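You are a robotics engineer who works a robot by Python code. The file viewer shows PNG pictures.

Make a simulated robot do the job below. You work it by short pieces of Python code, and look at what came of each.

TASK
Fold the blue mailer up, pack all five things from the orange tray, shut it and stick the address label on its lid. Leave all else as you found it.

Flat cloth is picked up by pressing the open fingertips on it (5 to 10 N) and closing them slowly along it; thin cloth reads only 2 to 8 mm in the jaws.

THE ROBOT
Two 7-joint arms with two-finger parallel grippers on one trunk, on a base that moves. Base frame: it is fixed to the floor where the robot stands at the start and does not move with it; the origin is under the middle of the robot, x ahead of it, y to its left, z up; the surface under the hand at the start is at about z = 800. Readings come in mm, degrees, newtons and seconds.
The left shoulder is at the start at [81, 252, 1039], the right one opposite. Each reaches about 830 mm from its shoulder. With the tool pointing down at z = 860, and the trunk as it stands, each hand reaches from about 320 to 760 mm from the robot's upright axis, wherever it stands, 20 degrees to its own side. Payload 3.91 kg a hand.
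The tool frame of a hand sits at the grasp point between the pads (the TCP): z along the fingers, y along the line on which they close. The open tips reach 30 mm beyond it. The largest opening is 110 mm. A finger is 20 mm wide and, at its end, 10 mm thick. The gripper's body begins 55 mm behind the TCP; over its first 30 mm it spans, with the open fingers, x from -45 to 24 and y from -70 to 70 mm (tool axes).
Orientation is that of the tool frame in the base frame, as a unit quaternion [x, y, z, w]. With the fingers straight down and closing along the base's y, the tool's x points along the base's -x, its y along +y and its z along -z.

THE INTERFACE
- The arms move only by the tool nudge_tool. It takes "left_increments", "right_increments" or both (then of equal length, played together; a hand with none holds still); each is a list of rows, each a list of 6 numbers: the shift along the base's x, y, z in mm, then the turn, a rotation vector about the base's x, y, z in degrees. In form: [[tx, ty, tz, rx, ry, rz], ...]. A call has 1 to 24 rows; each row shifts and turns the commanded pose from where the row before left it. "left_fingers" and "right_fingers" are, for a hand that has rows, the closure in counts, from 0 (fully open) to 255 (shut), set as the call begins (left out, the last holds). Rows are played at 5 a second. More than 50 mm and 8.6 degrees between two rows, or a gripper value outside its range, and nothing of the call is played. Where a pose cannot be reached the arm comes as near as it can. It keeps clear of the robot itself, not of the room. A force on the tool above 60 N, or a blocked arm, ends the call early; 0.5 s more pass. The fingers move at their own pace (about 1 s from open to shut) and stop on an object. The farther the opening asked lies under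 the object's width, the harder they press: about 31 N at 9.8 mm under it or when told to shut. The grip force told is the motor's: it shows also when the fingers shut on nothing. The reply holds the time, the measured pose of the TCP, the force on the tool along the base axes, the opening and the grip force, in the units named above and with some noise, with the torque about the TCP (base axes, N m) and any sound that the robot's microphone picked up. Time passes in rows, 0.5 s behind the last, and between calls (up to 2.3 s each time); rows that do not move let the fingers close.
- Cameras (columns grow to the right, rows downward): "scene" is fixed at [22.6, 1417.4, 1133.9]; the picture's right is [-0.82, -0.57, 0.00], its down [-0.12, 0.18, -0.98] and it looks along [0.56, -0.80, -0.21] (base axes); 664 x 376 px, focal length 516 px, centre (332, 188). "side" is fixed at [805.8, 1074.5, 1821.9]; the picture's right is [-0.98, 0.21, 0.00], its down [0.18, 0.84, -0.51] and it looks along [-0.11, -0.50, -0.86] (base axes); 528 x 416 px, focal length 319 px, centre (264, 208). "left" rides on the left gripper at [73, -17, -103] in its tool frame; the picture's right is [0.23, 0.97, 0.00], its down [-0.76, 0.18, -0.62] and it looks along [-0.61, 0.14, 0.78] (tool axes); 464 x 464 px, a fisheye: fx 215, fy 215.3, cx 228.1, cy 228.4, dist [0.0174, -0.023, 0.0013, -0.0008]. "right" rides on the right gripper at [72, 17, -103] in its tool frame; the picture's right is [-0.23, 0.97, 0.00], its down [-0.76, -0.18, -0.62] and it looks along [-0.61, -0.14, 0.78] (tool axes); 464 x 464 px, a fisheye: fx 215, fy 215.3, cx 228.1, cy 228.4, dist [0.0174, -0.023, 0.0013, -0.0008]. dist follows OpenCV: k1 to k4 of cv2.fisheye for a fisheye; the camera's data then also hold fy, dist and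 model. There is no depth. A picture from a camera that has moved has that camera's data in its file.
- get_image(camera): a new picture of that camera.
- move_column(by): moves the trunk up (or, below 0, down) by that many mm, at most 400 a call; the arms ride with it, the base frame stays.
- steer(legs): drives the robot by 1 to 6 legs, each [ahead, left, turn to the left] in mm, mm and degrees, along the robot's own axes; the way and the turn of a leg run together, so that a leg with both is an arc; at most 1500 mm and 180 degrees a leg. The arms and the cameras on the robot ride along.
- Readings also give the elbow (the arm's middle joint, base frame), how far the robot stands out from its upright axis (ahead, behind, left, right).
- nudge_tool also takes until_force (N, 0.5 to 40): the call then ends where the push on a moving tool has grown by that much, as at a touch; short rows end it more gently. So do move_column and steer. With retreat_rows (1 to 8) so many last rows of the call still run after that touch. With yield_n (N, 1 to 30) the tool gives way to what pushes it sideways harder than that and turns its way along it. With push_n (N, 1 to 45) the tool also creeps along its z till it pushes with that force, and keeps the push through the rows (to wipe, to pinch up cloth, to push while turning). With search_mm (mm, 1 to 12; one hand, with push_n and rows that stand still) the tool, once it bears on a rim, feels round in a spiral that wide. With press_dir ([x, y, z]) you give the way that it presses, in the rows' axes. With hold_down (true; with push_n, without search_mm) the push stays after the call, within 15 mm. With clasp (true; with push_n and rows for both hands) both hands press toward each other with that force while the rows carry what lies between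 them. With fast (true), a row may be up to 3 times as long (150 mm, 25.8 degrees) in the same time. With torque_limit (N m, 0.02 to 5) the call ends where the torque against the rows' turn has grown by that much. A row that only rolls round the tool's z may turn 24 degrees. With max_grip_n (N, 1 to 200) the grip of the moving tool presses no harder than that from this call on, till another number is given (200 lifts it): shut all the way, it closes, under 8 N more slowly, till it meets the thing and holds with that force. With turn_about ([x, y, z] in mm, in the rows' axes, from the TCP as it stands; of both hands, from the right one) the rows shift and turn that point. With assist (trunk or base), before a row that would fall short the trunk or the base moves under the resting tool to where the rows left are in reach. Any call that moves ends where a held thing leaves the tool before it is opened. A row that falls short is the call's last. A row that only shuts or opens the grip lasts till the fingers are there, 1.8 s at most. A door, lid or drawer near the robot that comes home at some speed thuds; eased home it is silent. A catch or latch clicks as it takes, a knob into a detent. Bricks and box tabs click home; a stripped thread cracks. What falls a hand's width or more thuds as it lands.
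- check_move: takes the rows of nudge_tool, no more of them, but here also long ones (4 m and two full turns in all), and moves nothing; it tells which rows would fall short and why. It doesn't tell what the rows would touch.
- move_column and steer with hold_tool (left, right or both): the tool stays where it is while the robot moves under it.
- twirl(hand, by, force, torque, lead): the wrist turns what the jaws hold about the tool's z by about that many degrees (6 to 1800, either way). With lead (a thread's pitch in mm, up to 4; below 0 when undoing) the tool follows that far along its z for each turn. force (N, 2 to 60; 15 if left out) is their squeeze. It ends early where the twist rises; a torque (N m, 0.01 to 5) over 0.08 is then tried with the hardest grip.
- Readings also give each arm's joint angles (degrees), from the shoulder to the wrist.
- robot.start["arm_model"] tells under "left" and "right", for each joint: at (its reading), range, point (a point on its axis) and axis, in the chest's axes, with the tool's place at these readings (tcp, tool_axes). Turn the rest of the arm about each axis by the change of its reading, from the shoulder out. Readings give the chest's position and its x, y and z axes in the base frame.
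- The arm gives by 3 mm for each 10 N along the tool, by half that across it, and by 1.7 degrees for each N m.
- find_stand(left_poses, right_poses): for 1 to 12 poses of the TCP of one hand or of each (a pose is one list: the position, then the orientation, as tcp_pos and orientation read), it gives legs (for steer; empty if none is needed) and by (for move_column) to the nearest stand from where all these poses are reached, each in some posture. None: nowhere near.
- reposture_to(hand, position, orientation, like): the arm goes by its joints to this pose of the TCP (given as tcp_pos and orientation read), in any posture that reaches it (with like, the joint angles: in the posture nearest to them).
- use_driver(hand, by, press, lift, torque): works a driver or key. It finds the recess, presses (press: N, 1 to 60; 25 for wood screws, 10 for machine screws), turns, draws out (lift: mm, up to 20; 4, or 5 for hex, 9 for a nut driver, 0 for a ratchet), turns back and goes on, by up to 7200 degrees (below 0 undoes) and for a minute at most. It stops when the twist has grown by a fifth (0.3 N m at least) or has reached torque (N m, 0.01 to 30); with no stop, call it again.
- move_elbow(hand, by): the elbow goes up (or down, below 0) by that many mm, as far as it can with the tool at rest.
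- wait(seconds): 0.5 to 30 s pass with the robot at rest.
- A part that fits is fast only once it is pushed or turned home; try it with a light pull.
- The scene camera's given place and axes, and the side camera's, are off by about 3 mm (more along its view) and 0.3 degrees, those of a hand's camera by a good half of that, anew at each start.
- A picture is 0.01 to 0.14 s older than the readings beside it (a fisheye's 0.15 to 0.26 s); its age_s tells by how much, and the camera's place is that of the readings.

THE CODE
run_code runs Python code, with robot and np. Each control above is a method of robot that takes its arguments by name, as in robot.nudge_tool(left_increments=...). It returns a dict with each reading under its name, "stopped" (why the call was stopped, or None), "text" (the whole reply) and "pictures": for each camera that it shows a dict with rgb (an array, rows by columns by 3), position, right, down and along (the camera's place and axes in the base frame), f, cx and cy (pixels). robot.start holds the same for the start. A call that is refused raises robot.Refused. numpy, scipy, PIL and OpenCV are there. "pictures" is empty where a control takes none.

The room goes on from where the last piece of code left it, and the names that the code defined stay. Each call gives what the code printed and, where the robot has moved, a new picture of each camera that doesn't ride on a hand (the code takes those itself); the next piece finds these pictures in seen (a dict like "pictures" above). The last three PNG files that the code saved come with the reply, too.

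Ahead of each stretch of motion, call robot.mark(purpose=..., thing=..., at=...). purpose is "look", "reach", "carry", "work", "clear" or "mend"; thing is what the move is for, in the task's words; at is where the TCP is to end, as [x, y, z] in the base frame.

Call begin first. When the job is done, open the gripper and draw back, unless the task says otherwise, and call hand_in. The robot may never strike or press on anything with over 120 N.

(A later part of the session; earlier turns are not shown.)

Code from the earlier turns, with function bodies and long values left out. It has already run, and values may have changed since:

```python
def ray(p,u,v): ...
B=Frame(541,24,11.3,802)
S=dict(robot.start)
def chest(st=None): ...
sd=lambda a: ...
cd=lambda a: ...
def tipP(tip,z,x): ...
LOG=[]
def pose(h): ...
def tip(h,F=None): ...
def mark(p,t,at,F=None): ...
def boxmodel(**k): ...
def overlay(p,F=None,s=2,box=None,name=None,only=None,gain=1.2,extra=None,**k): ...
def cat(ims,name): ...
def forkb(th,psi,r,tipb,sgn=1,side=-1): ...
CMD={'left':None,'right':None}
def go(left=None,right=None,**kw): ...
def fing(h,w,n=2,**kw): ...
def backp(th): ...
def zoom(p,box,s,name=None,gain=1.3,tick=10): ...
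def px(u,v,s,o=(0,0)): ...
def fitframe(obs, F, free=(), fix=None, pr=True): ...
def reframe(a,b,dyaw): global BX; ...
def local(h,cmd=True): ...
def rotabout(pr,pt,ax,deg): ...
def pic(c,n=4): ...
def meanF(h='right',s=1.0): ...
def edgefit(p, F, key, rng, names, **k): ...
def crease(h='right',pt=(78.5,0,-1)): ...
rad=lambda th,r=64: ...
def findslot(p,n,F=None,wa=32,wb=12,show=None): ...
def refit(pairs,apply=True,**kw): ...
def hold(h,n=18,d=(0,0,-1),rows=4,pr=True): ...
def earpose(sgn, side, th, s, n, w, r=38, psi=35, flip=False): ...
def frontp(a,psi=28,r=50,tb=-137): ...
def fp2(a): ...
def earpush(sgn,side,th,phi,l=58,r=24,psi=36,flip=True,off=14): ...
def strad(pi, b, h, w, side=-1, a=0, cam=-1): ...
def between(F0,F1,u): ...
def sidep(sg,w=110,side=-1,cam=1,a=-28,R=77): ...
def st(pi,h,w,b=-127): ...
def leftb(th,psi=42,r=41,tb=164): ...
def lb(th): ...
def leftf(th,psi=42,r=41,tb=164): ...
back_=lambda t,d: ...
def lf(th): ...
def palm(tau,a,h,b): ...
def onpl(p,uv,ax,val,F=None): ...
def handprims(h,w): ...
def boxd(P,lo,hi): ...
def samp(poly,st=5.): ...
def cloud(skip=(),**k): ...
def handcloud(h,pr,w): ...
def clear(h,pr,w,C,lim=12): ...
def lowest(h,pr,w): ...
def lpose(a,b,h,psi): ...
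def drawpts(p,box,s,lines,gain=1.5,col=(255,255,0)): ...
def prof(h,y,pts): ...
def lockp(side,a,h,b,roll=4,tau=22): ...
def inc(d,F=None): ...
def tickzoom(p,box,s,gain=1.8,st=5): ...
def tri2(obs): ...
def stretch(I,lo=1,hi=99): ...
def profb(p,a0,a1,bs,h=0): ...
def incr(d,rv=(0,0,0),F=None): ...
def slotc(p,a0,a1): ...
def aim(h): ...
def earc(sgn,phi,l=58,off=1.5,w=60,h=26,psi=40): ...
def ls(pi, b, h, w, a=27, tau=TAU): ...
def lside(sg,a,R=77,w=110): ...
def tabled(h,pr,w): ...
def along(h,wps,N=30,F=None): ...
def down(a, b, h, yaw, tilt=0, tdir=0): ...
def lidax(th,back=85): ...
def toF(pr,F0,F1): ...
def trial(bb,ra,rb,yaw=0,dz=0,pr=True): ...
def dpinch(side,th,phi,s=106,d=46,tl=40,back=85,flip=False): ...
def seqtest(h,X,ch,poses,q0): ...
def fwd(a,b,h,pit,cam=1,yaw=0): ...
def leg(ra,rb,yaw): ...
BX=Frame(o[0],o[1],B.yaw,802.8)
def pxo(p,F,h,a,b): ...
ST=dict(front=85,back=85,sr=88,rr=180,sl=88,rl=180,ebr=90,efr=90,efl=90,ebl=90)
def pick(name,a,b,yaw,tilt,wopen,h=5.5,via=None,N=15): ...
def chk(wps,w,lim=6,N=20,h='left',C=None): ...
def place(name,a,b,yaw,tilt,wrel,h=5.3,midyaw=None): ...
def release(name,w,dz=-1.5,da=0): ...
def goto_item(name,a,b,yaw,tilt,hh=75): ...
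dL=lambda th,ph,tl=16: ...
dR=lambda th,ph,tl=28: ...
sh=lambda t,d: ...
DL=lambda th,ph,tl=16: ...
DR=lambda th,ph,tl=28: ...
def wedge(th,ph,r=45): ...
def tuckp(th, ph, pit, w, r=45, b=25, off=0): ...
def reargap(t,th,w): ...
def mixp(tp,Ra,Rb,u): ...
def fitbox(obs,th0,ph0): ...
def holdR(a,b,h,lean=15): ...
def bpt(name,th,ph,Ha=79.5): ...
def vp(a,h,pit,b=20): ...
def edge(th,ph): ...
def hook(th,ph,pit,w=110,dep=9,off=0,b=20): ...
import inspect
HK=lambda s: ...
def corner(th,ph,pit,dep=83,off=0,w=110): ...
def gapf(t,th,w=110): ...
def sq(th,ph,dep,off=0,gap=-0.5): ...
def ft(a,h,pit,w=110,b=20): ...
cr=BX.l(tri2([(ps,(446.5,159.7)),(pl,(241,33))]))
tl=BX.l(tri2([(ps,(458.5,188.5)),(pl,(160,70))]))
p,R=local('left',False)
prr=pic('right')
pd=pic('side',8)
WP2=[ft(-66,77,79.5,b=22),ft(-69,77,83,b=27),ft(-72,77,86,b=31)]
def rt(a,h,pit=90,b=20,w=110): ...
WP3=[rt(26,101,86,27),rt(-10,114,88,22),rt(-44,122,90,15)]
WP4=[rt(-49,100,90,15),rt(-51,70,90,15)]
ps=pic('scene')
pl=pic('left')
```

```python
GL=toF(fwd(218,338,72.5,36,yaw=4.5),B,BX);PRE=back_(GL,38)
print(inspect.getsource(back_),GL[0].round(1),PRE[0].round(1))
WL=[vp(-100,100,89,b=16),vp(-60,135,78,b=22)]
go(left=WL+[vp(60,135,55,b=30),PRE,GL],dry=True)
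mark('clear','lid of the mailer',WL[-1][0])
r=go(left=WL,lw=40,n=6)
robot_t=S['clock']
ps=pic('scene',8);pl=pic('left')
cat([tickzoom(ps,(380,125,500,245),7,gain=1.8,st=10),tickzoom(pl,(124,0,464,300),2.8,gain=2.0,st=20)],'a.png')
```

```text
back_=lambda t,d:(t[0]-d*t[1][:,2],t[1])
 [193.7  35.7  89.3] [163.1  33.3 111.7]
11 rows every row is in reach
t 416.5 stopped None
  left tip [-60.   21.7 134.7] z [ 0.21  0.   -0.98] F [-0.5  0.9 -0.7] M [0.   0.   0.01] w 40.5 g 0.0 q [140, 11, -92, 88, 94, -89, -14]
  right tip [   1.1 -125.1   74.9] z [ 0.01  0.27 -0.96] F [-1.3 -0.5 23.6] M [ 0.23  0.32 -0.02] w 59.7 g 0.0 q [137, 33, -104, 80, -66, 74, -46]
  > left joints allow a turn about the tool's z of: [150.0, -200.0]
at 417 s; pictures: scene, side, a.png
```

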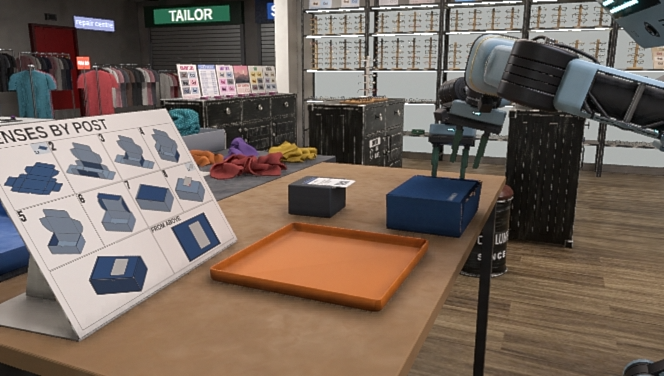

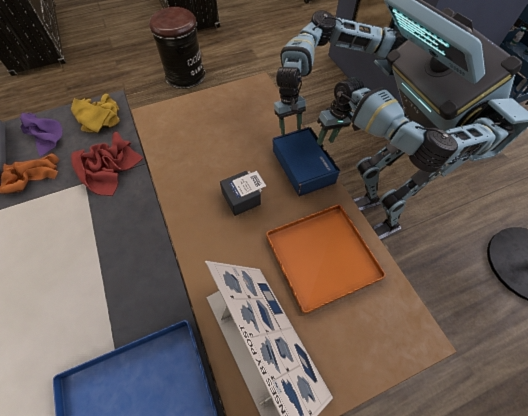

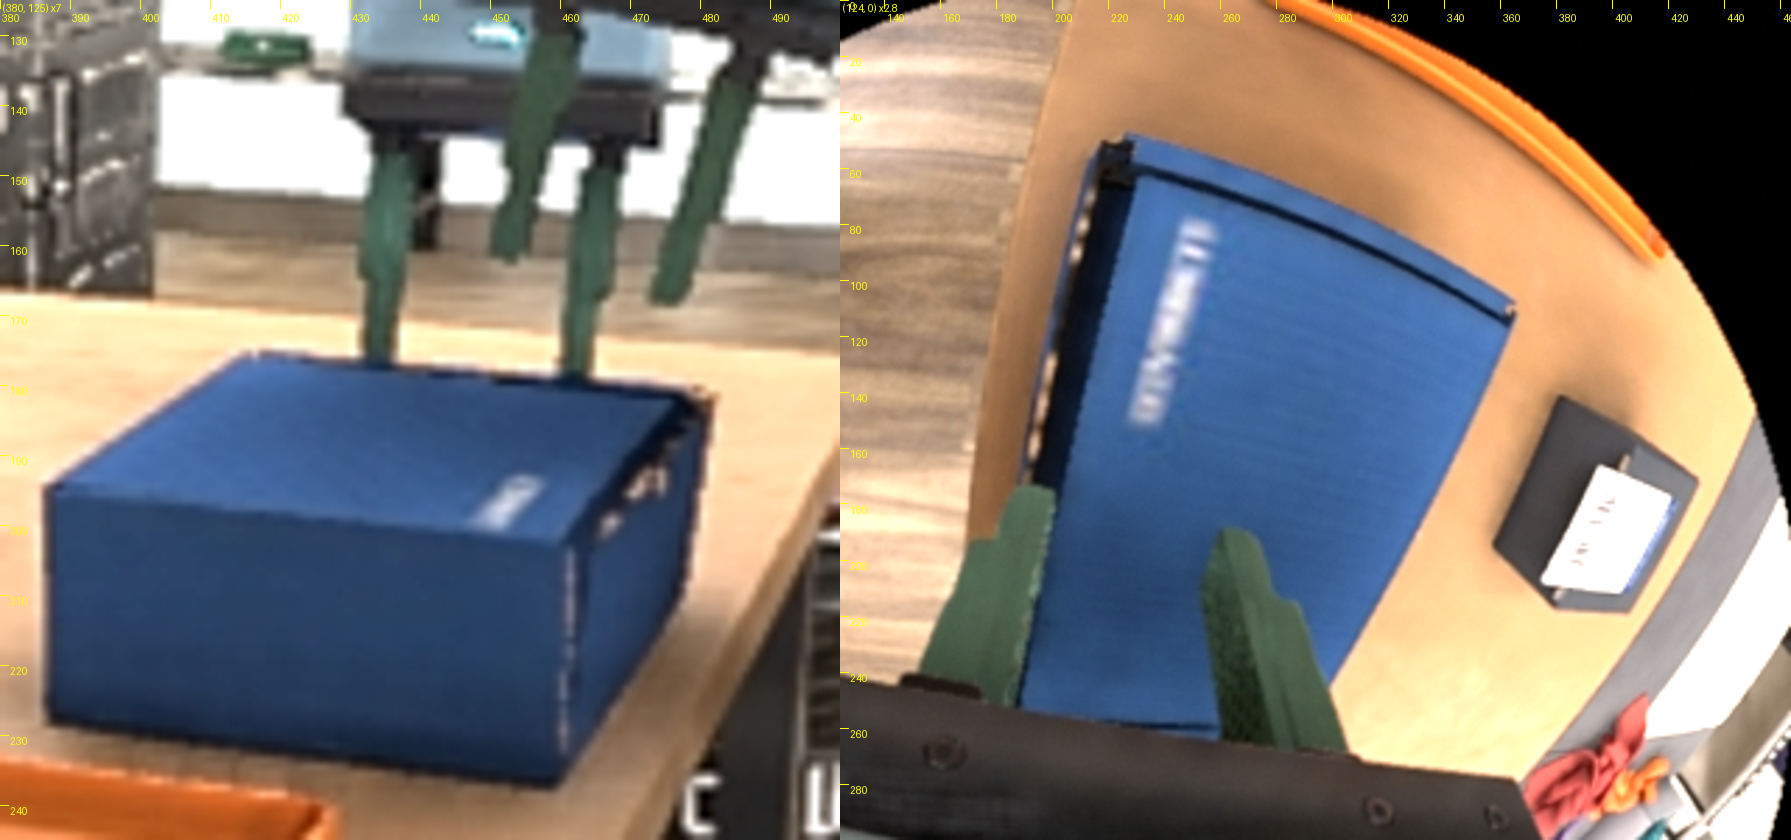

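```python
for l in LOG[-5:]: print([x for x in l.split('\n') if x.startswith(('chest position','right_tcp_pos'))])
CBX=cloud(**dict(ST,back=88,lid=92,dl=88,dr=88,tuck=88));CBX={k:v+[5,-2,0] for k,v in CBX.items()}
chk([vp(60,140,55,b=30),PRE,GL],40,lim=8,C=CBX)
mark('reach','address label',PRE[0])
r=go(left=[vp(60,140,55,b=30),PRE],n=10)
ps=pic('scene',8);pl=pic('left');pd=pic('side',8)
cat([tickzoom(ps,(280,150,400,230),8,gain=1.2,st=10),tickzoom(pl,(150,110,330,280),5,gain=1.0,st=10)],'a.png')
```

```text
['right_tcp_pos: [509.0, 187.7, 905.4]', 'chest position: [-53.7, 237.3, 1050.7]']
['right_tcp_pos: [509.0, 187.7, 905.4]', 'chest position: [-54.2, 236.9, 1051.1]']
['right_tcp_pos: [508.9, 188.2, 905.3]', 'chest position: [-51.8, 237.2, 1048.8]']
['right_tcp_pos: [509.5, 187.8, 906.6]', 'chest position: [-52.0, 237.2, 1048.8]']
['right_tcp_pos: [509.5, 187.8, 906.6]', 'chest position: [-53.5, 236.5, 1051.0]']
[(18, ['palm/back 7', 'palm/lid 7']), (19, ['palm/back 4', 'palm/lid 4']), (20, ['palm/back 4', 'palm/lid 4'])]
t 419.0 stopped None
  left tip [191.3  33.4  97.8] z [ 0.8   0.06 -0.59] F [0.1 0.2 0.3] M [-0.01 -0.02  0.  ] w 40.5 g 0.1 q [130, -1, -106, 54, 52, -58, -13]
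  right tip [   1.1 -125.1   74.9] z [ 0.01  0.27 -0.96] F [ 0.  0. 23.] M [ 0.21  0.34 -0.01] w 59.7 g 0.1 q [137, 33, -104, 80, -67, 75, -46]
  > left joints allow a turn about the tool's z of: [160.0, -220.0]
at 419 s; pictures: scene, side, a.png
```

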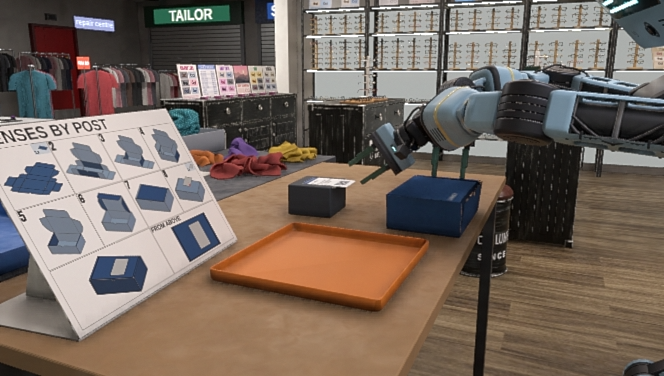

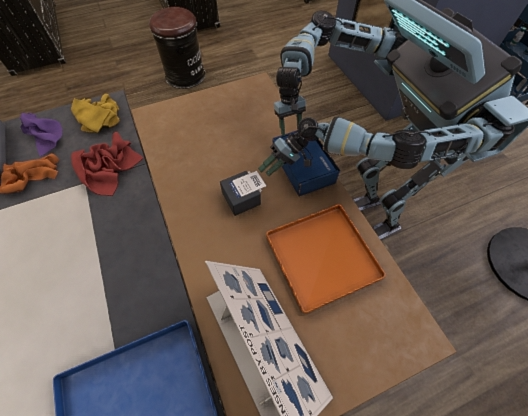

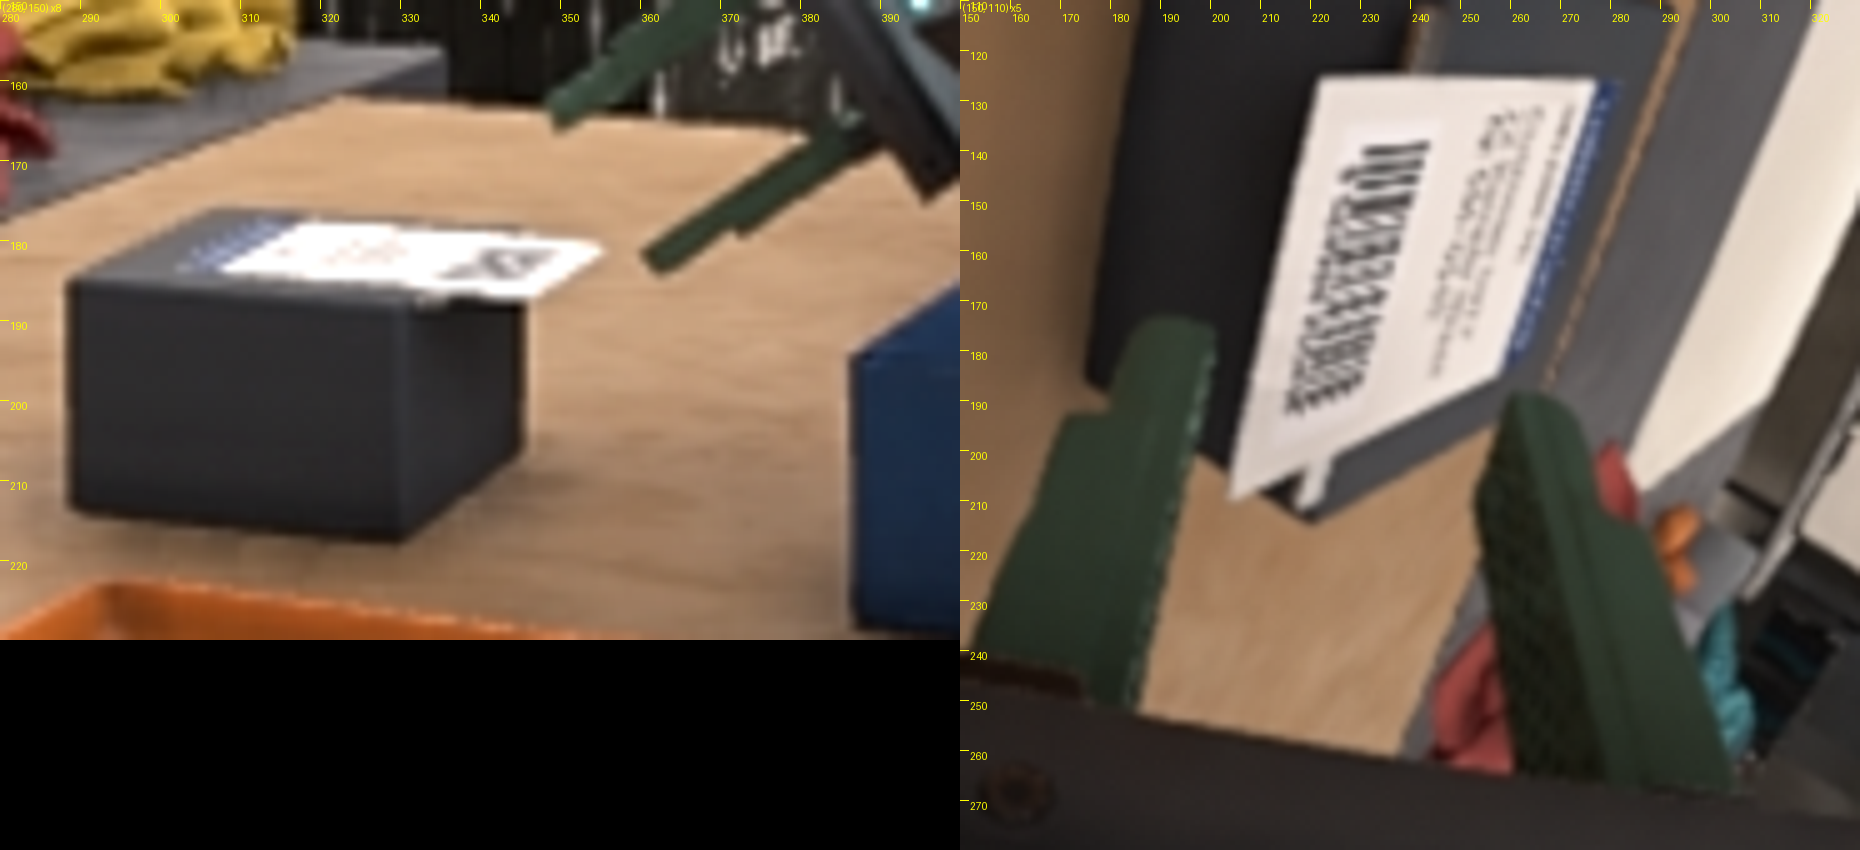

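```python
r=robot.get_image(camera='left');print([x for x in r['text'].split('\n') if 'tcp' in x]);print(S['left_tcp_pos'])
LC={}
for n,a,b in (('FL',(346.5,187),(222,125.3)),('FR',(355.7,181.2),(203.7,210)),('BL',(301,183.8),(282.5,126)),('BR',(313,177.6),(261.5,183.5))):
    LC[n]=BX.l(tri2([(ps,a),(pl,b)]));print(n,LC[n].round(1),onpl(pl,b,2,71.7).round(1))
print('disp front top R',BX.l(tri2([(ps,(345.6,179)),(pl,(220.5,214.5))])).round(1),'bottom R',onpl(pl,(208,208),2,-2.8).round(1),'bottom L',onpl(pl,(175,185),2,-2.8).round(1))
print('cmd',local('left',True)[0].round(1),'meas',local('left',False)[0].round(1))
cat([tickzoom(pl,(170,60,310,230),6,gain=1.5,st=10),tickzoom(pd,(210,160,290,220),10,gain=1.2,st=10)],'a.png')
```

```text
[]
[640.0, 382.3, 918.3]
FL [196.3  74.   72.1] [196.6  73.9  71.7]
FR [201.4  -0.3  71.5] [ 2.015e+02 -2.000e-01  7.170e+01]
BL [311.   81.4  72.1] [313.6  81.3  71.7]
BR [315.8   3.   71.4] [313.8   3.7  71.7]
disp front top R [234.7 -17.2  70.9] bottom R [322.8 -78.5  -2.8] bottom L [238.6 -18.3  -2.8]
cmd [163.1  33.3 111.7] meas [167.2  31.6 115.5]
at 419 s; pictures: a.png
```

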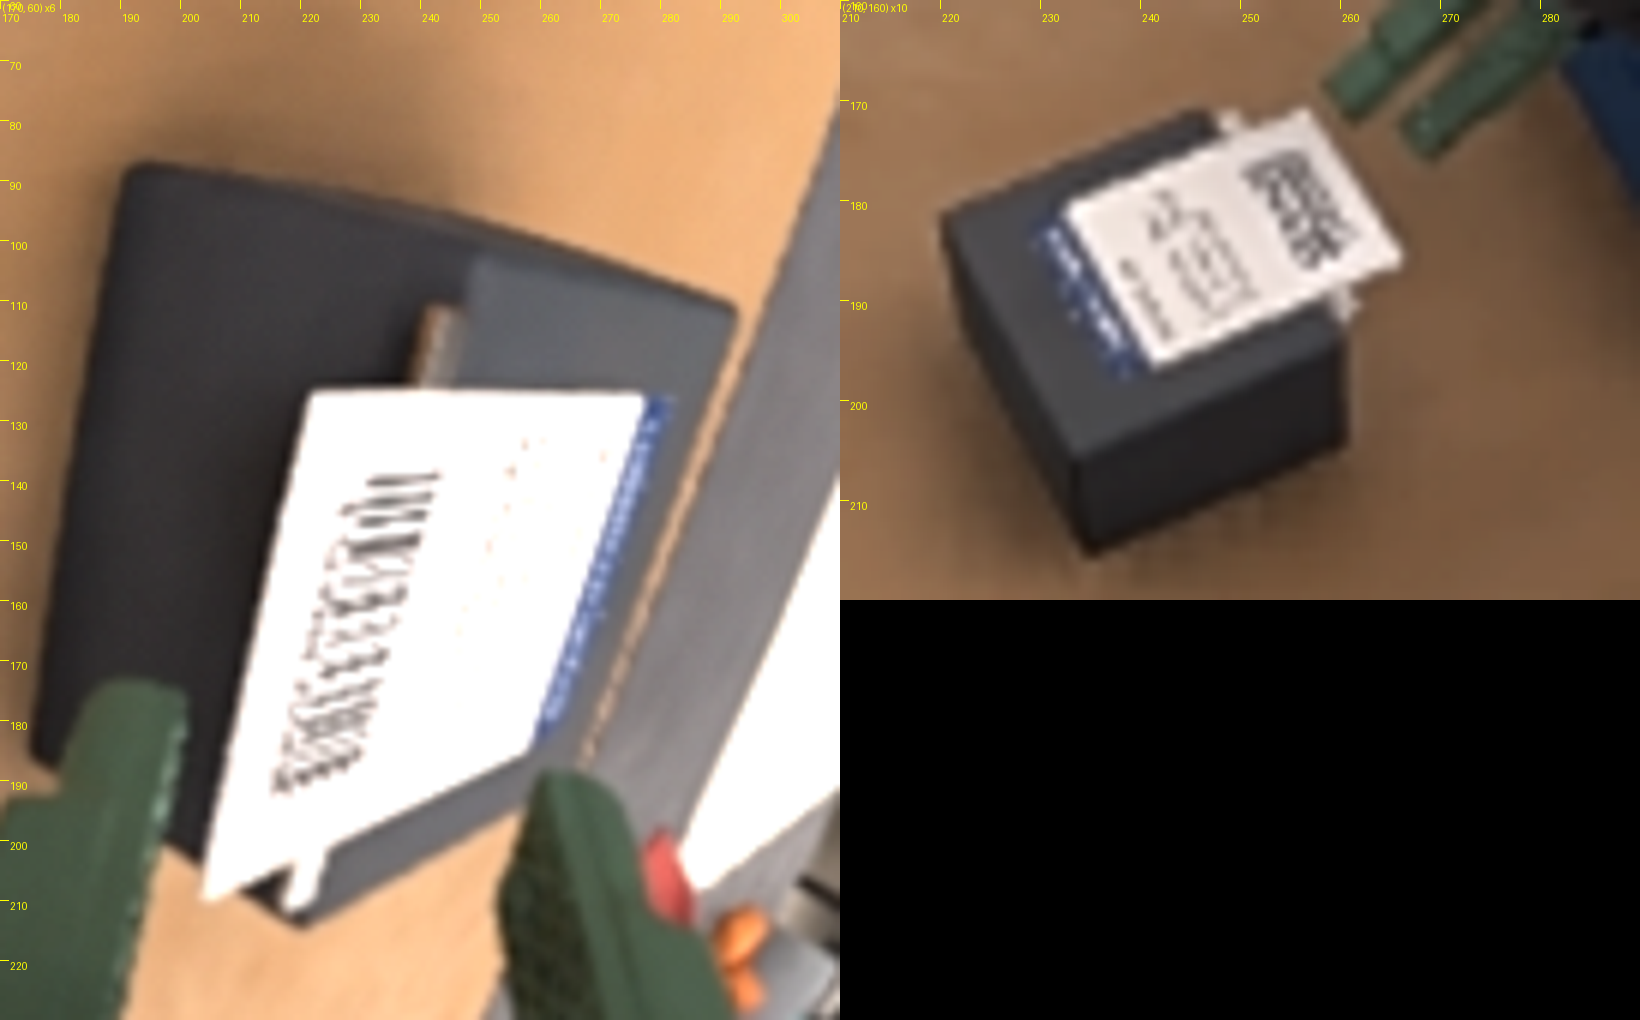

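```python
p,R=pose('left');print('tcp from cam',BX.l(np.array(pl['position'])-R@np.array([73,-17,-103.])).round(1))
LF=(LC['FL']+LC['FR'])/2;LY=3.8;ey=np.array([cd(LY),sd(LY),0])
off_=BX.l(np.array(pl['position'])-R@np.array([73,-17,-103.]))-local('left',True)[0];print('offset',off_.round(1))
CMD['left']=None if np.linalg.norm(off_)>3 else CMD['left']
GL=fwd(*(LF+20*ey),36,yaw=LY)
mark('reach','address label',GL[0])
r=go(left=[GL],n=5,until_force=6)
pl=pic('left');ps=pic('scene',8)
cat([tickzoom(ps,(290,140,410,230),8,gain=1.2,st=10),tickzoom(pl,(150,110,330,280),5,gain=1.0,st=10)],'a.png')
```

```text
tcp from cam [165.7  29.2 114.5]
offset [ 2.6 -4.1  2.9]
t 420.9 stopped None
  left tip [216.2  39.   69.6] z [ 0.81  0.06 -0.59] F [ 0.5 -0.7  0.2] M [-0.01  0.    0.01] w 40.5 g 0.1 q [126, -4, -106, 43, 52, -52, -18]
  right tip [   1.1 -125.1   74.9] z [ 0.01  0.27 -0.96] F [-0.7  0.  23.1] M [ 0.25  0.37 -0.04] w 59.7 g 0.1 q [137, 33, -104, 80, -66, 75, -46]
  > left joints allow a turn about the tool's z of: [160.0, -220.0]
at 421 s; pictures: scene, side, a.png
```

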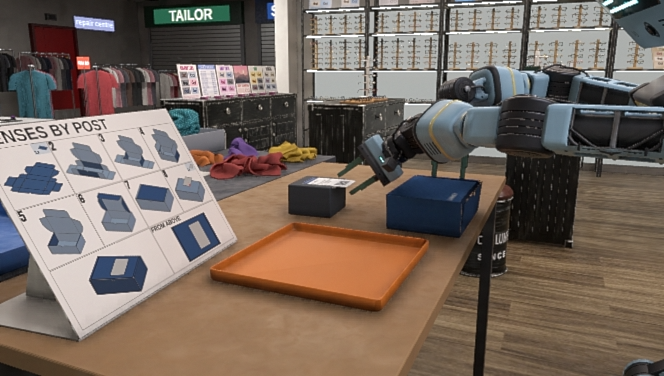

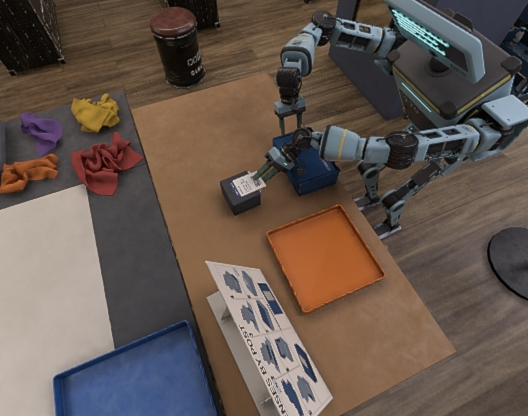

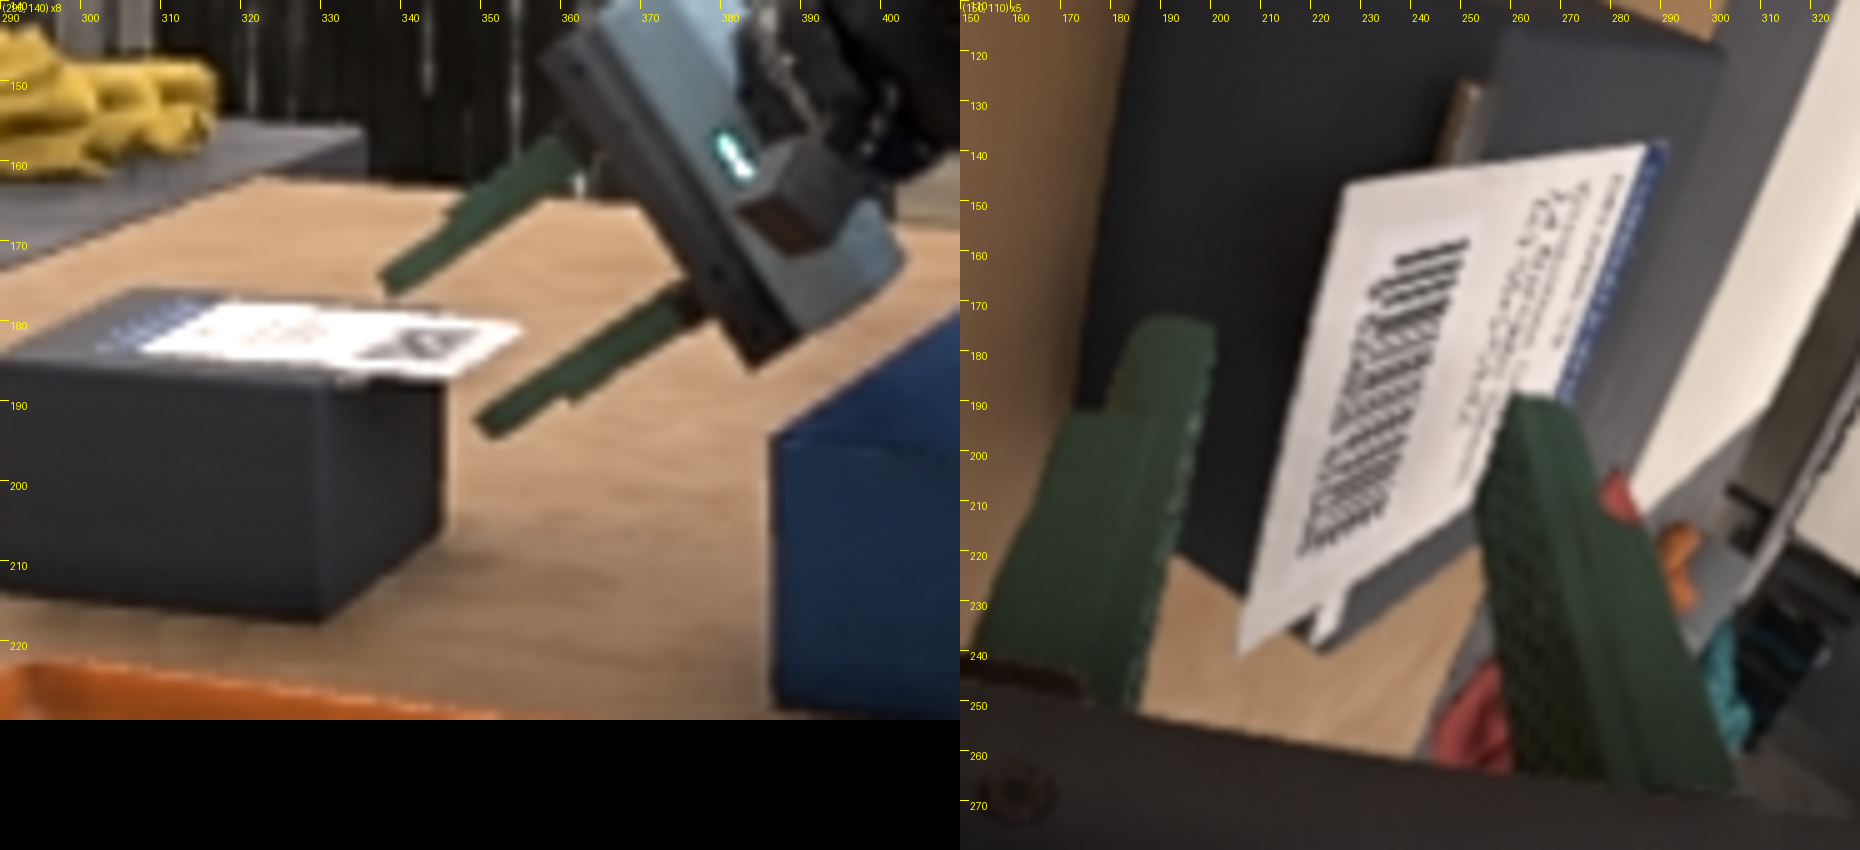

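```python
CMD['left']=None
GL=fwd(*(LF+21*ey+[0,0,2.5]),30,yaw=LY)
mark('reach','address label',GL[0])
r=go(left=[GL],lw=0,n=3,still=5,max_grip_n=6)
pl=pic('left');ps=pic('scene',8)
cat([tickzoom(ps,(290,140,410,230),8,gain=1.2,st=10),tickzoom(pl,(150,110,330,280),5,gain=1.0,st=10)],'a.png')
```

```text
t 423.0 stopped None
  left tip [218.8  37.6  74.1] z [ 0.86  0.06 -0.5 ] F [ 0.4 -0.5  0.4] M [0.   0.   0.05] w 10.9 g 0.4 q [126, -3, -108, 47, 43, -51, -9]
  right tip [   1.2 -125.2   74.9] z [ 0.01  0.27 -0.96] F [-0.6 -1.  23.4] M [0.24 0.31 0.  ] w 59.7 g 0.1 q [137, 33, -104, 80, -66, 75, -46]
  > left joints allow a turn about the tool's z of: [170.0, -220.0]
at 423 s; pictures: scene, side, a.png
```

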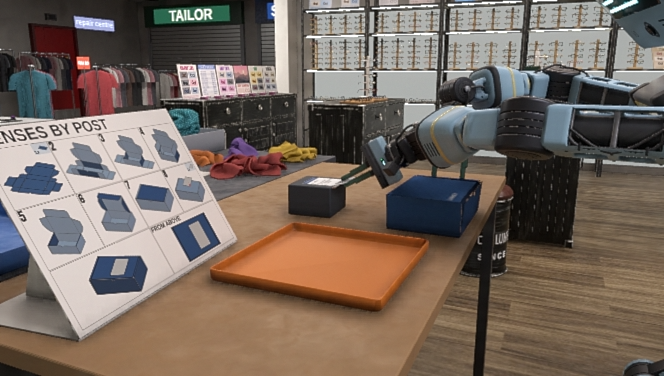

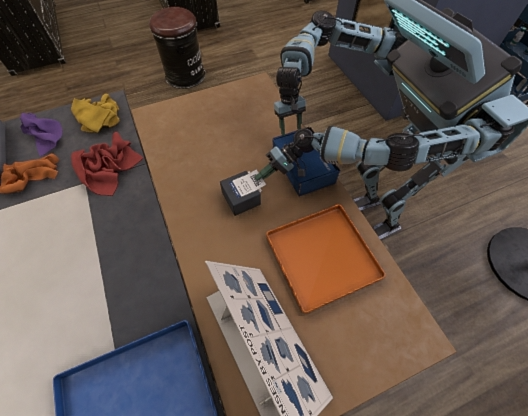

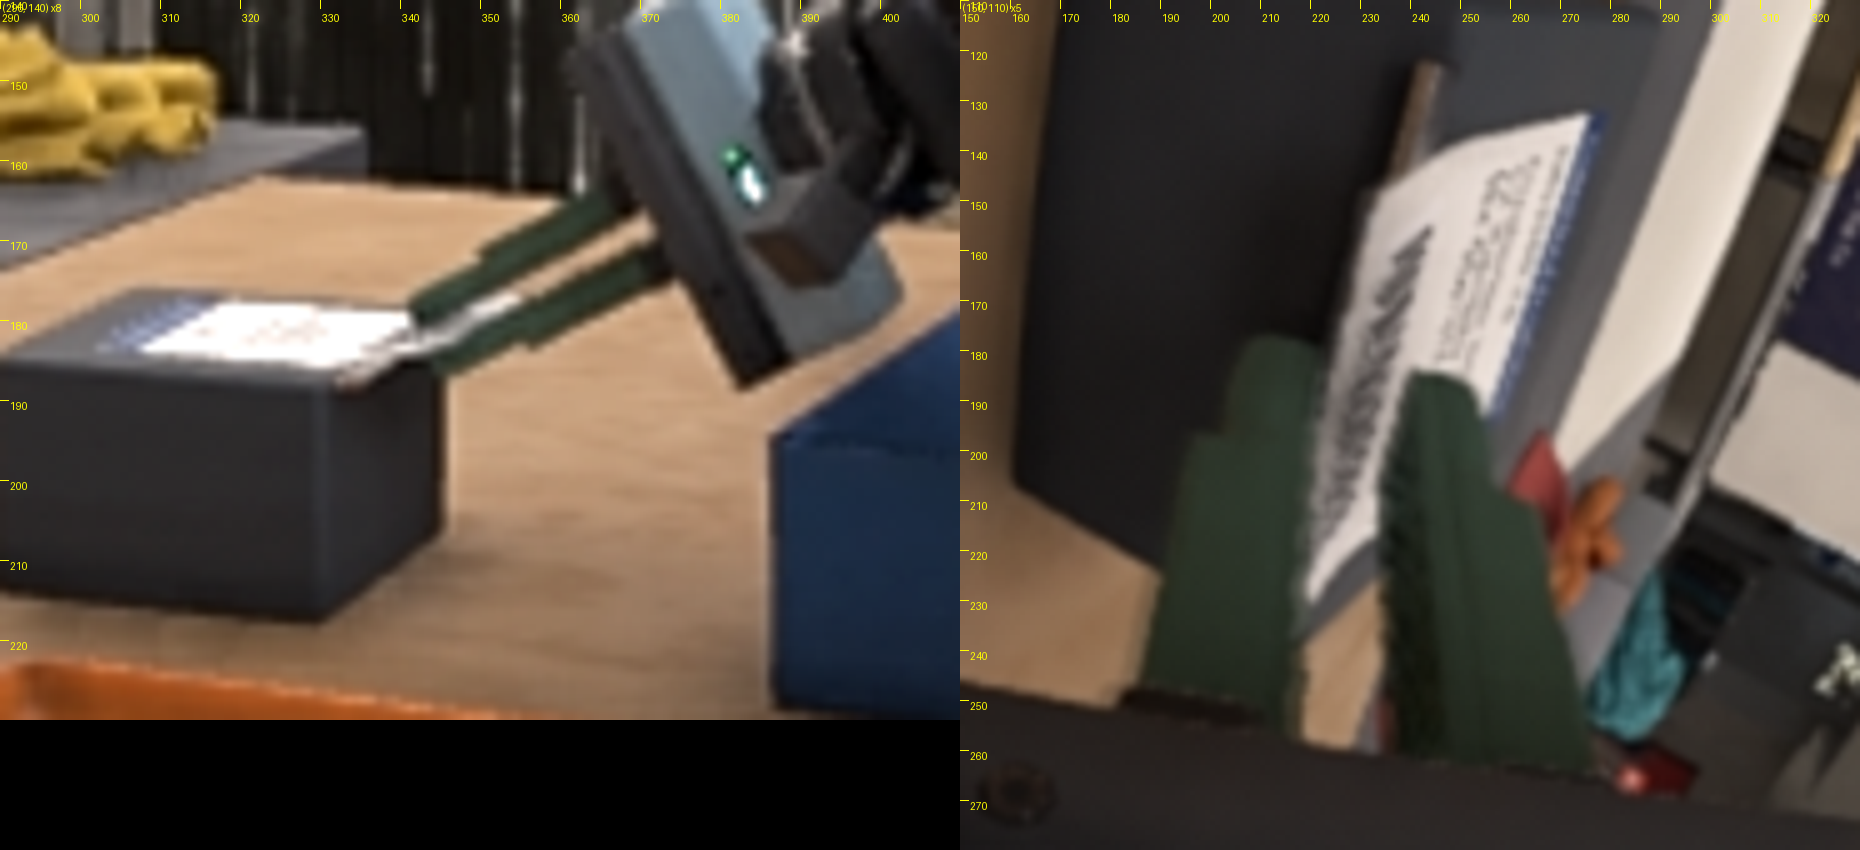

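```python
r=fing('left',0,n=3,max_grip_n=30)
pl=pic('left');ps=pic('scene',8)
cat([tickzoom(ps,(290,140,410,230),8,gain=1.2,st=10),tickzoom(pl,(150,110,330,280),5,gain=1.0,st=10)],'a.png')
```

```text
t 423.9 stopped None
  left tip [221.4  39.2  81.3] z [ 0.88  0.06 -0.48] F [ 3.3 -0.3  9.3] M [ 0.01 -0.45  0.05] w 0.2 g 30.9 q [126, -3, -109, 47, 42, -51, -8]
  right tip [   1.1 -125.4   74.9] z [ 0.01  0.27 -0.96] F [ 0.4 -0.4 23.9] M [0.23 0.34 0.02] w 59.7 g 0.0 q [137, 33, -104, 80, -67, 74, -46]
  > left joints allow a turn about the tool's z of: [170.0, -220.0]
at 424 s; pictures: scene, side, a.png
```

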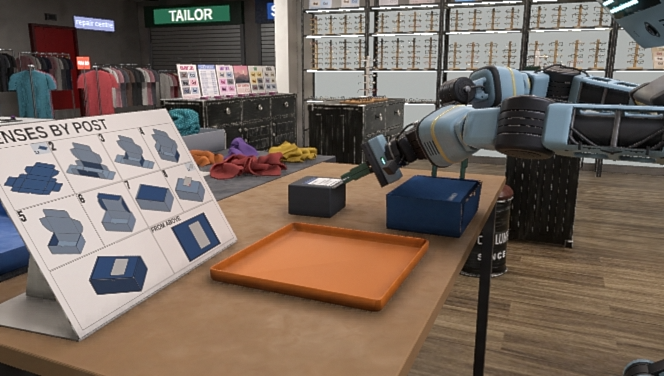

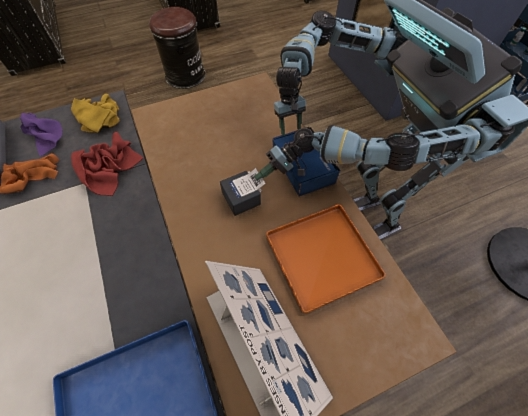

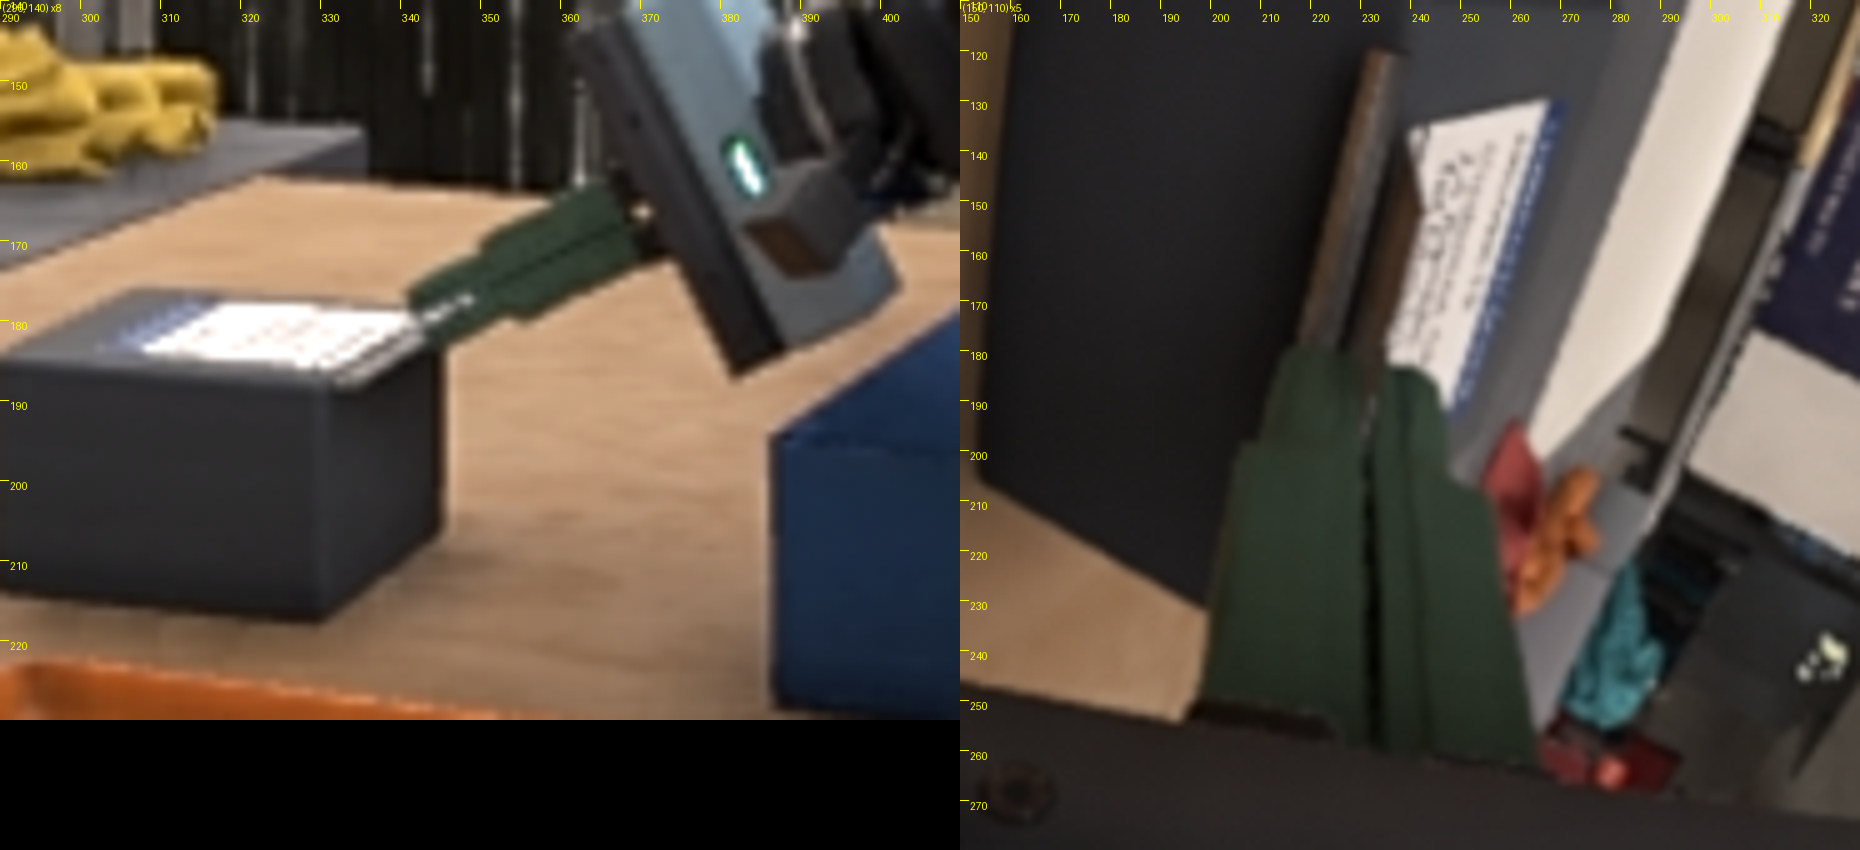

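```python
def lab(s,h,pit=30):  # s: distance along the label's axis from its old front edge, for the tip
    return fwd(*(LF+s*ey+[0,0,h-LF[2]]),pit,yaw=LY)
PE=[lab(24.5,90),lab(29,106,29),lab(34,121,27),lab(33,138,24),lab(22,158,20)]
mark('work','address label',PE[-1][0])
r=go(left=PE,n=14,until_force=20)
pl=pic('left');ps=pic('scene',8)
cat([tickzoom(ps,(280,110,410,230),7,gain=1.2,st=10),tickzoom(pl,(130,60,330,280),4,gain=1.0,st=10)],'a.png')
```

```text
t 427.9 stopped None
  left tip [219.   39.  158.6] z [ 0.94  0.06 -0.34] F [ 0.2 -0.4 -0.4] M [0.02 0.01 0.  ] w 0.2 g 31.2 q [133, 0, -110, 56, 36, -55, 0]
  right tip [   1.2 -125.2   74.9] z [ 0.01  0.27 -0.96] F [-1.5 -0.3 23.8] M [0.24 0.33 0.02] w 59.7 g 0.0 q [137, 33, -104, 80, -66, 75, -46]
  > left joints allow a turn about the tool's z of: [130.0, -220.0]
at 428 s; pictures: scene, side, a.png
```

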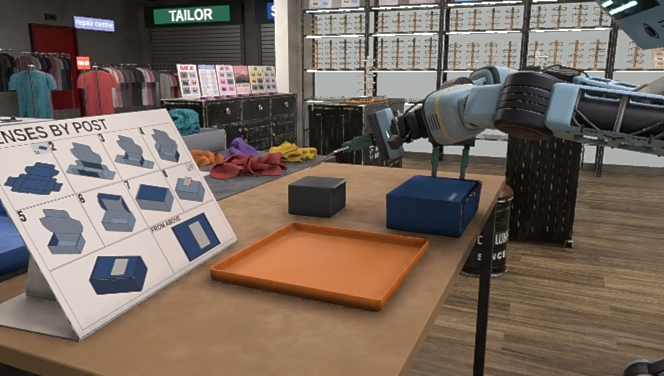

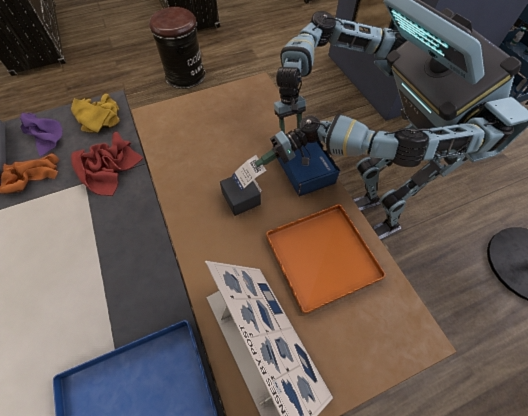

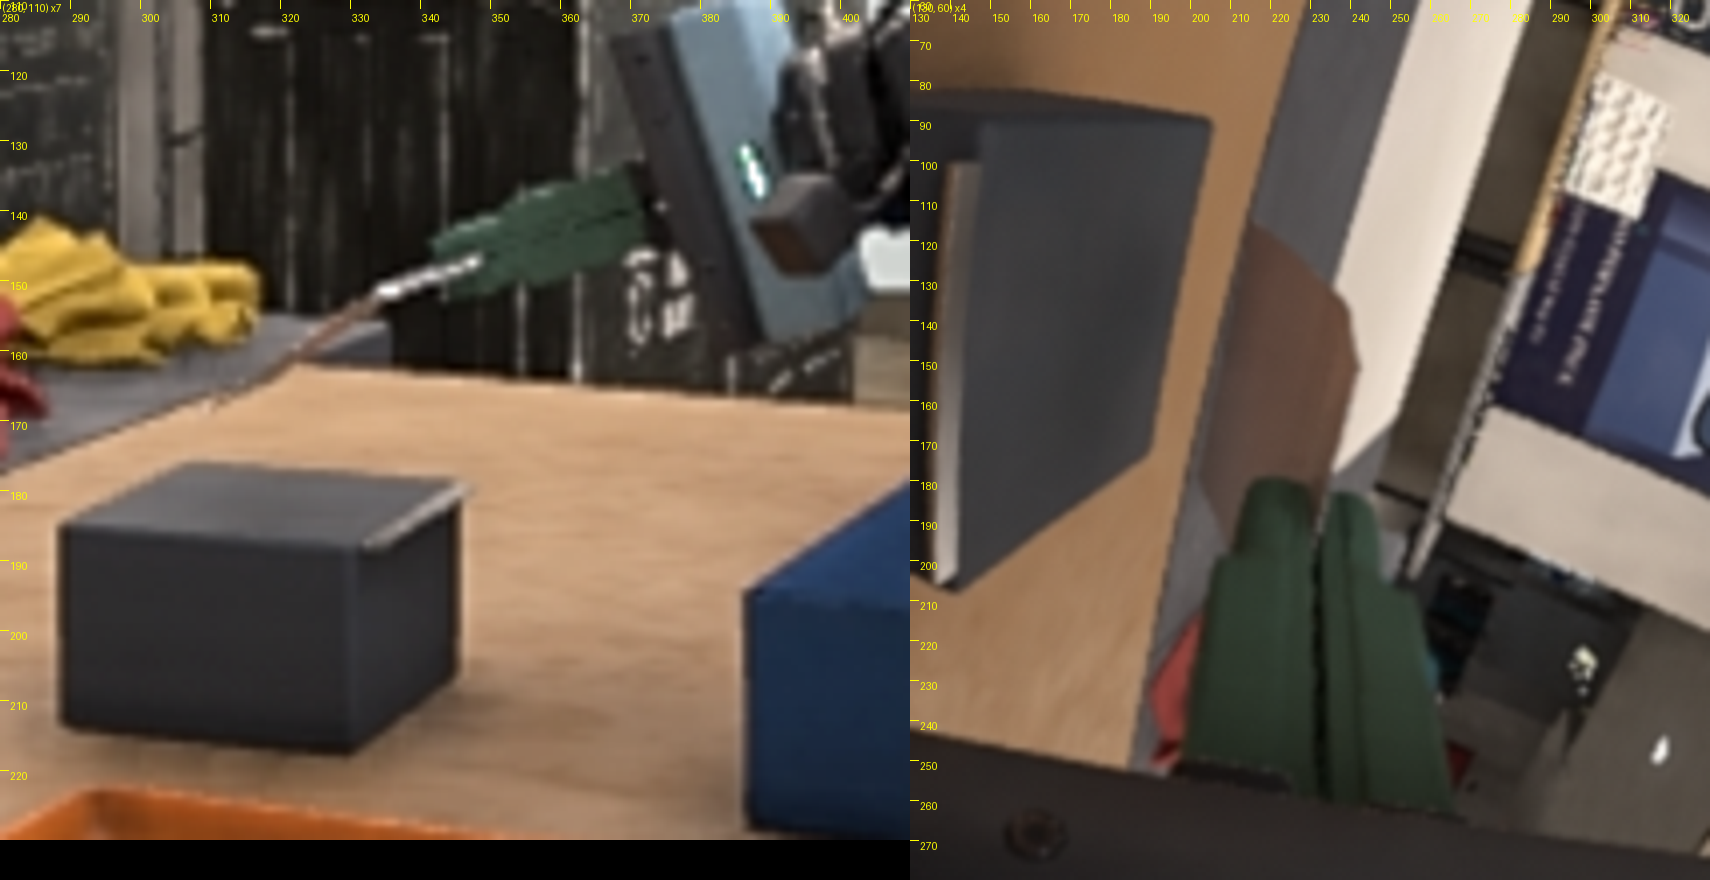

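```python
pd=pic('side',8)
cat([tickzoom(pd,(220,140,290,200),12,gain=1.2,st=5),tickzoom(pl,(180,100,260,210),7,gain=1.8,st=10)],'a.png')
p,R=local('left',False)
for nm,uv,bb in (('far L',(214,116),37.7),('h2 L',(238,136),37.7),('h1 L',(242.5,152),37.7),('far R',(201,179),-37.7)):
    o=BX.l(np.array(pl['position']));d=BX.R.T@ray(pl,uv[0]-.5,uv[1]-.5);x_=R[:,0];t_=(bb-(o-p)@x_)/(d@x_);P_=o+t_*d;print(nm,(P_-tip('left',BX)).round(1))
def lay(a,h,pit,b=-10): return fwd(a,b,h,pit,yaw=-0.5)
for pit in (20,27,34):
    go(left=[lay(100,165,22,b=15),lay(-9,136,pit),lay(-26,84,34)],dry=True)
print(seqtest('left',BX,chest(),[lay(100,165,22,b=15),lay(-9,136,24),lay(-26,84,34),back_(lay(-26,84,34),30)],np.array(S['left_joint angles'])))
```

```text
far L [ 59.2  41.5 -46.6]
h2 L [ 8.  38.3 -6.5]
h1 L [-24.   36.2   6.3]
far R [ 78.2 -32.9 -52.1]
10 rows every row is in reach
9 rows every row is in reach
9 rows every row is in reach
[' 0.0 [140, 9, -108, 90, 35, -72, 10]', ' 0.0 [140, 6, -107, 108, 37, -88, 21]', ' 0.0 [136, 6, -107, 107, 42, -86, 19]', ' 0.0 [138, 6, -105, 112, 45, -90, 21]']
at 428 s; pictures: scene, side, a.png
```

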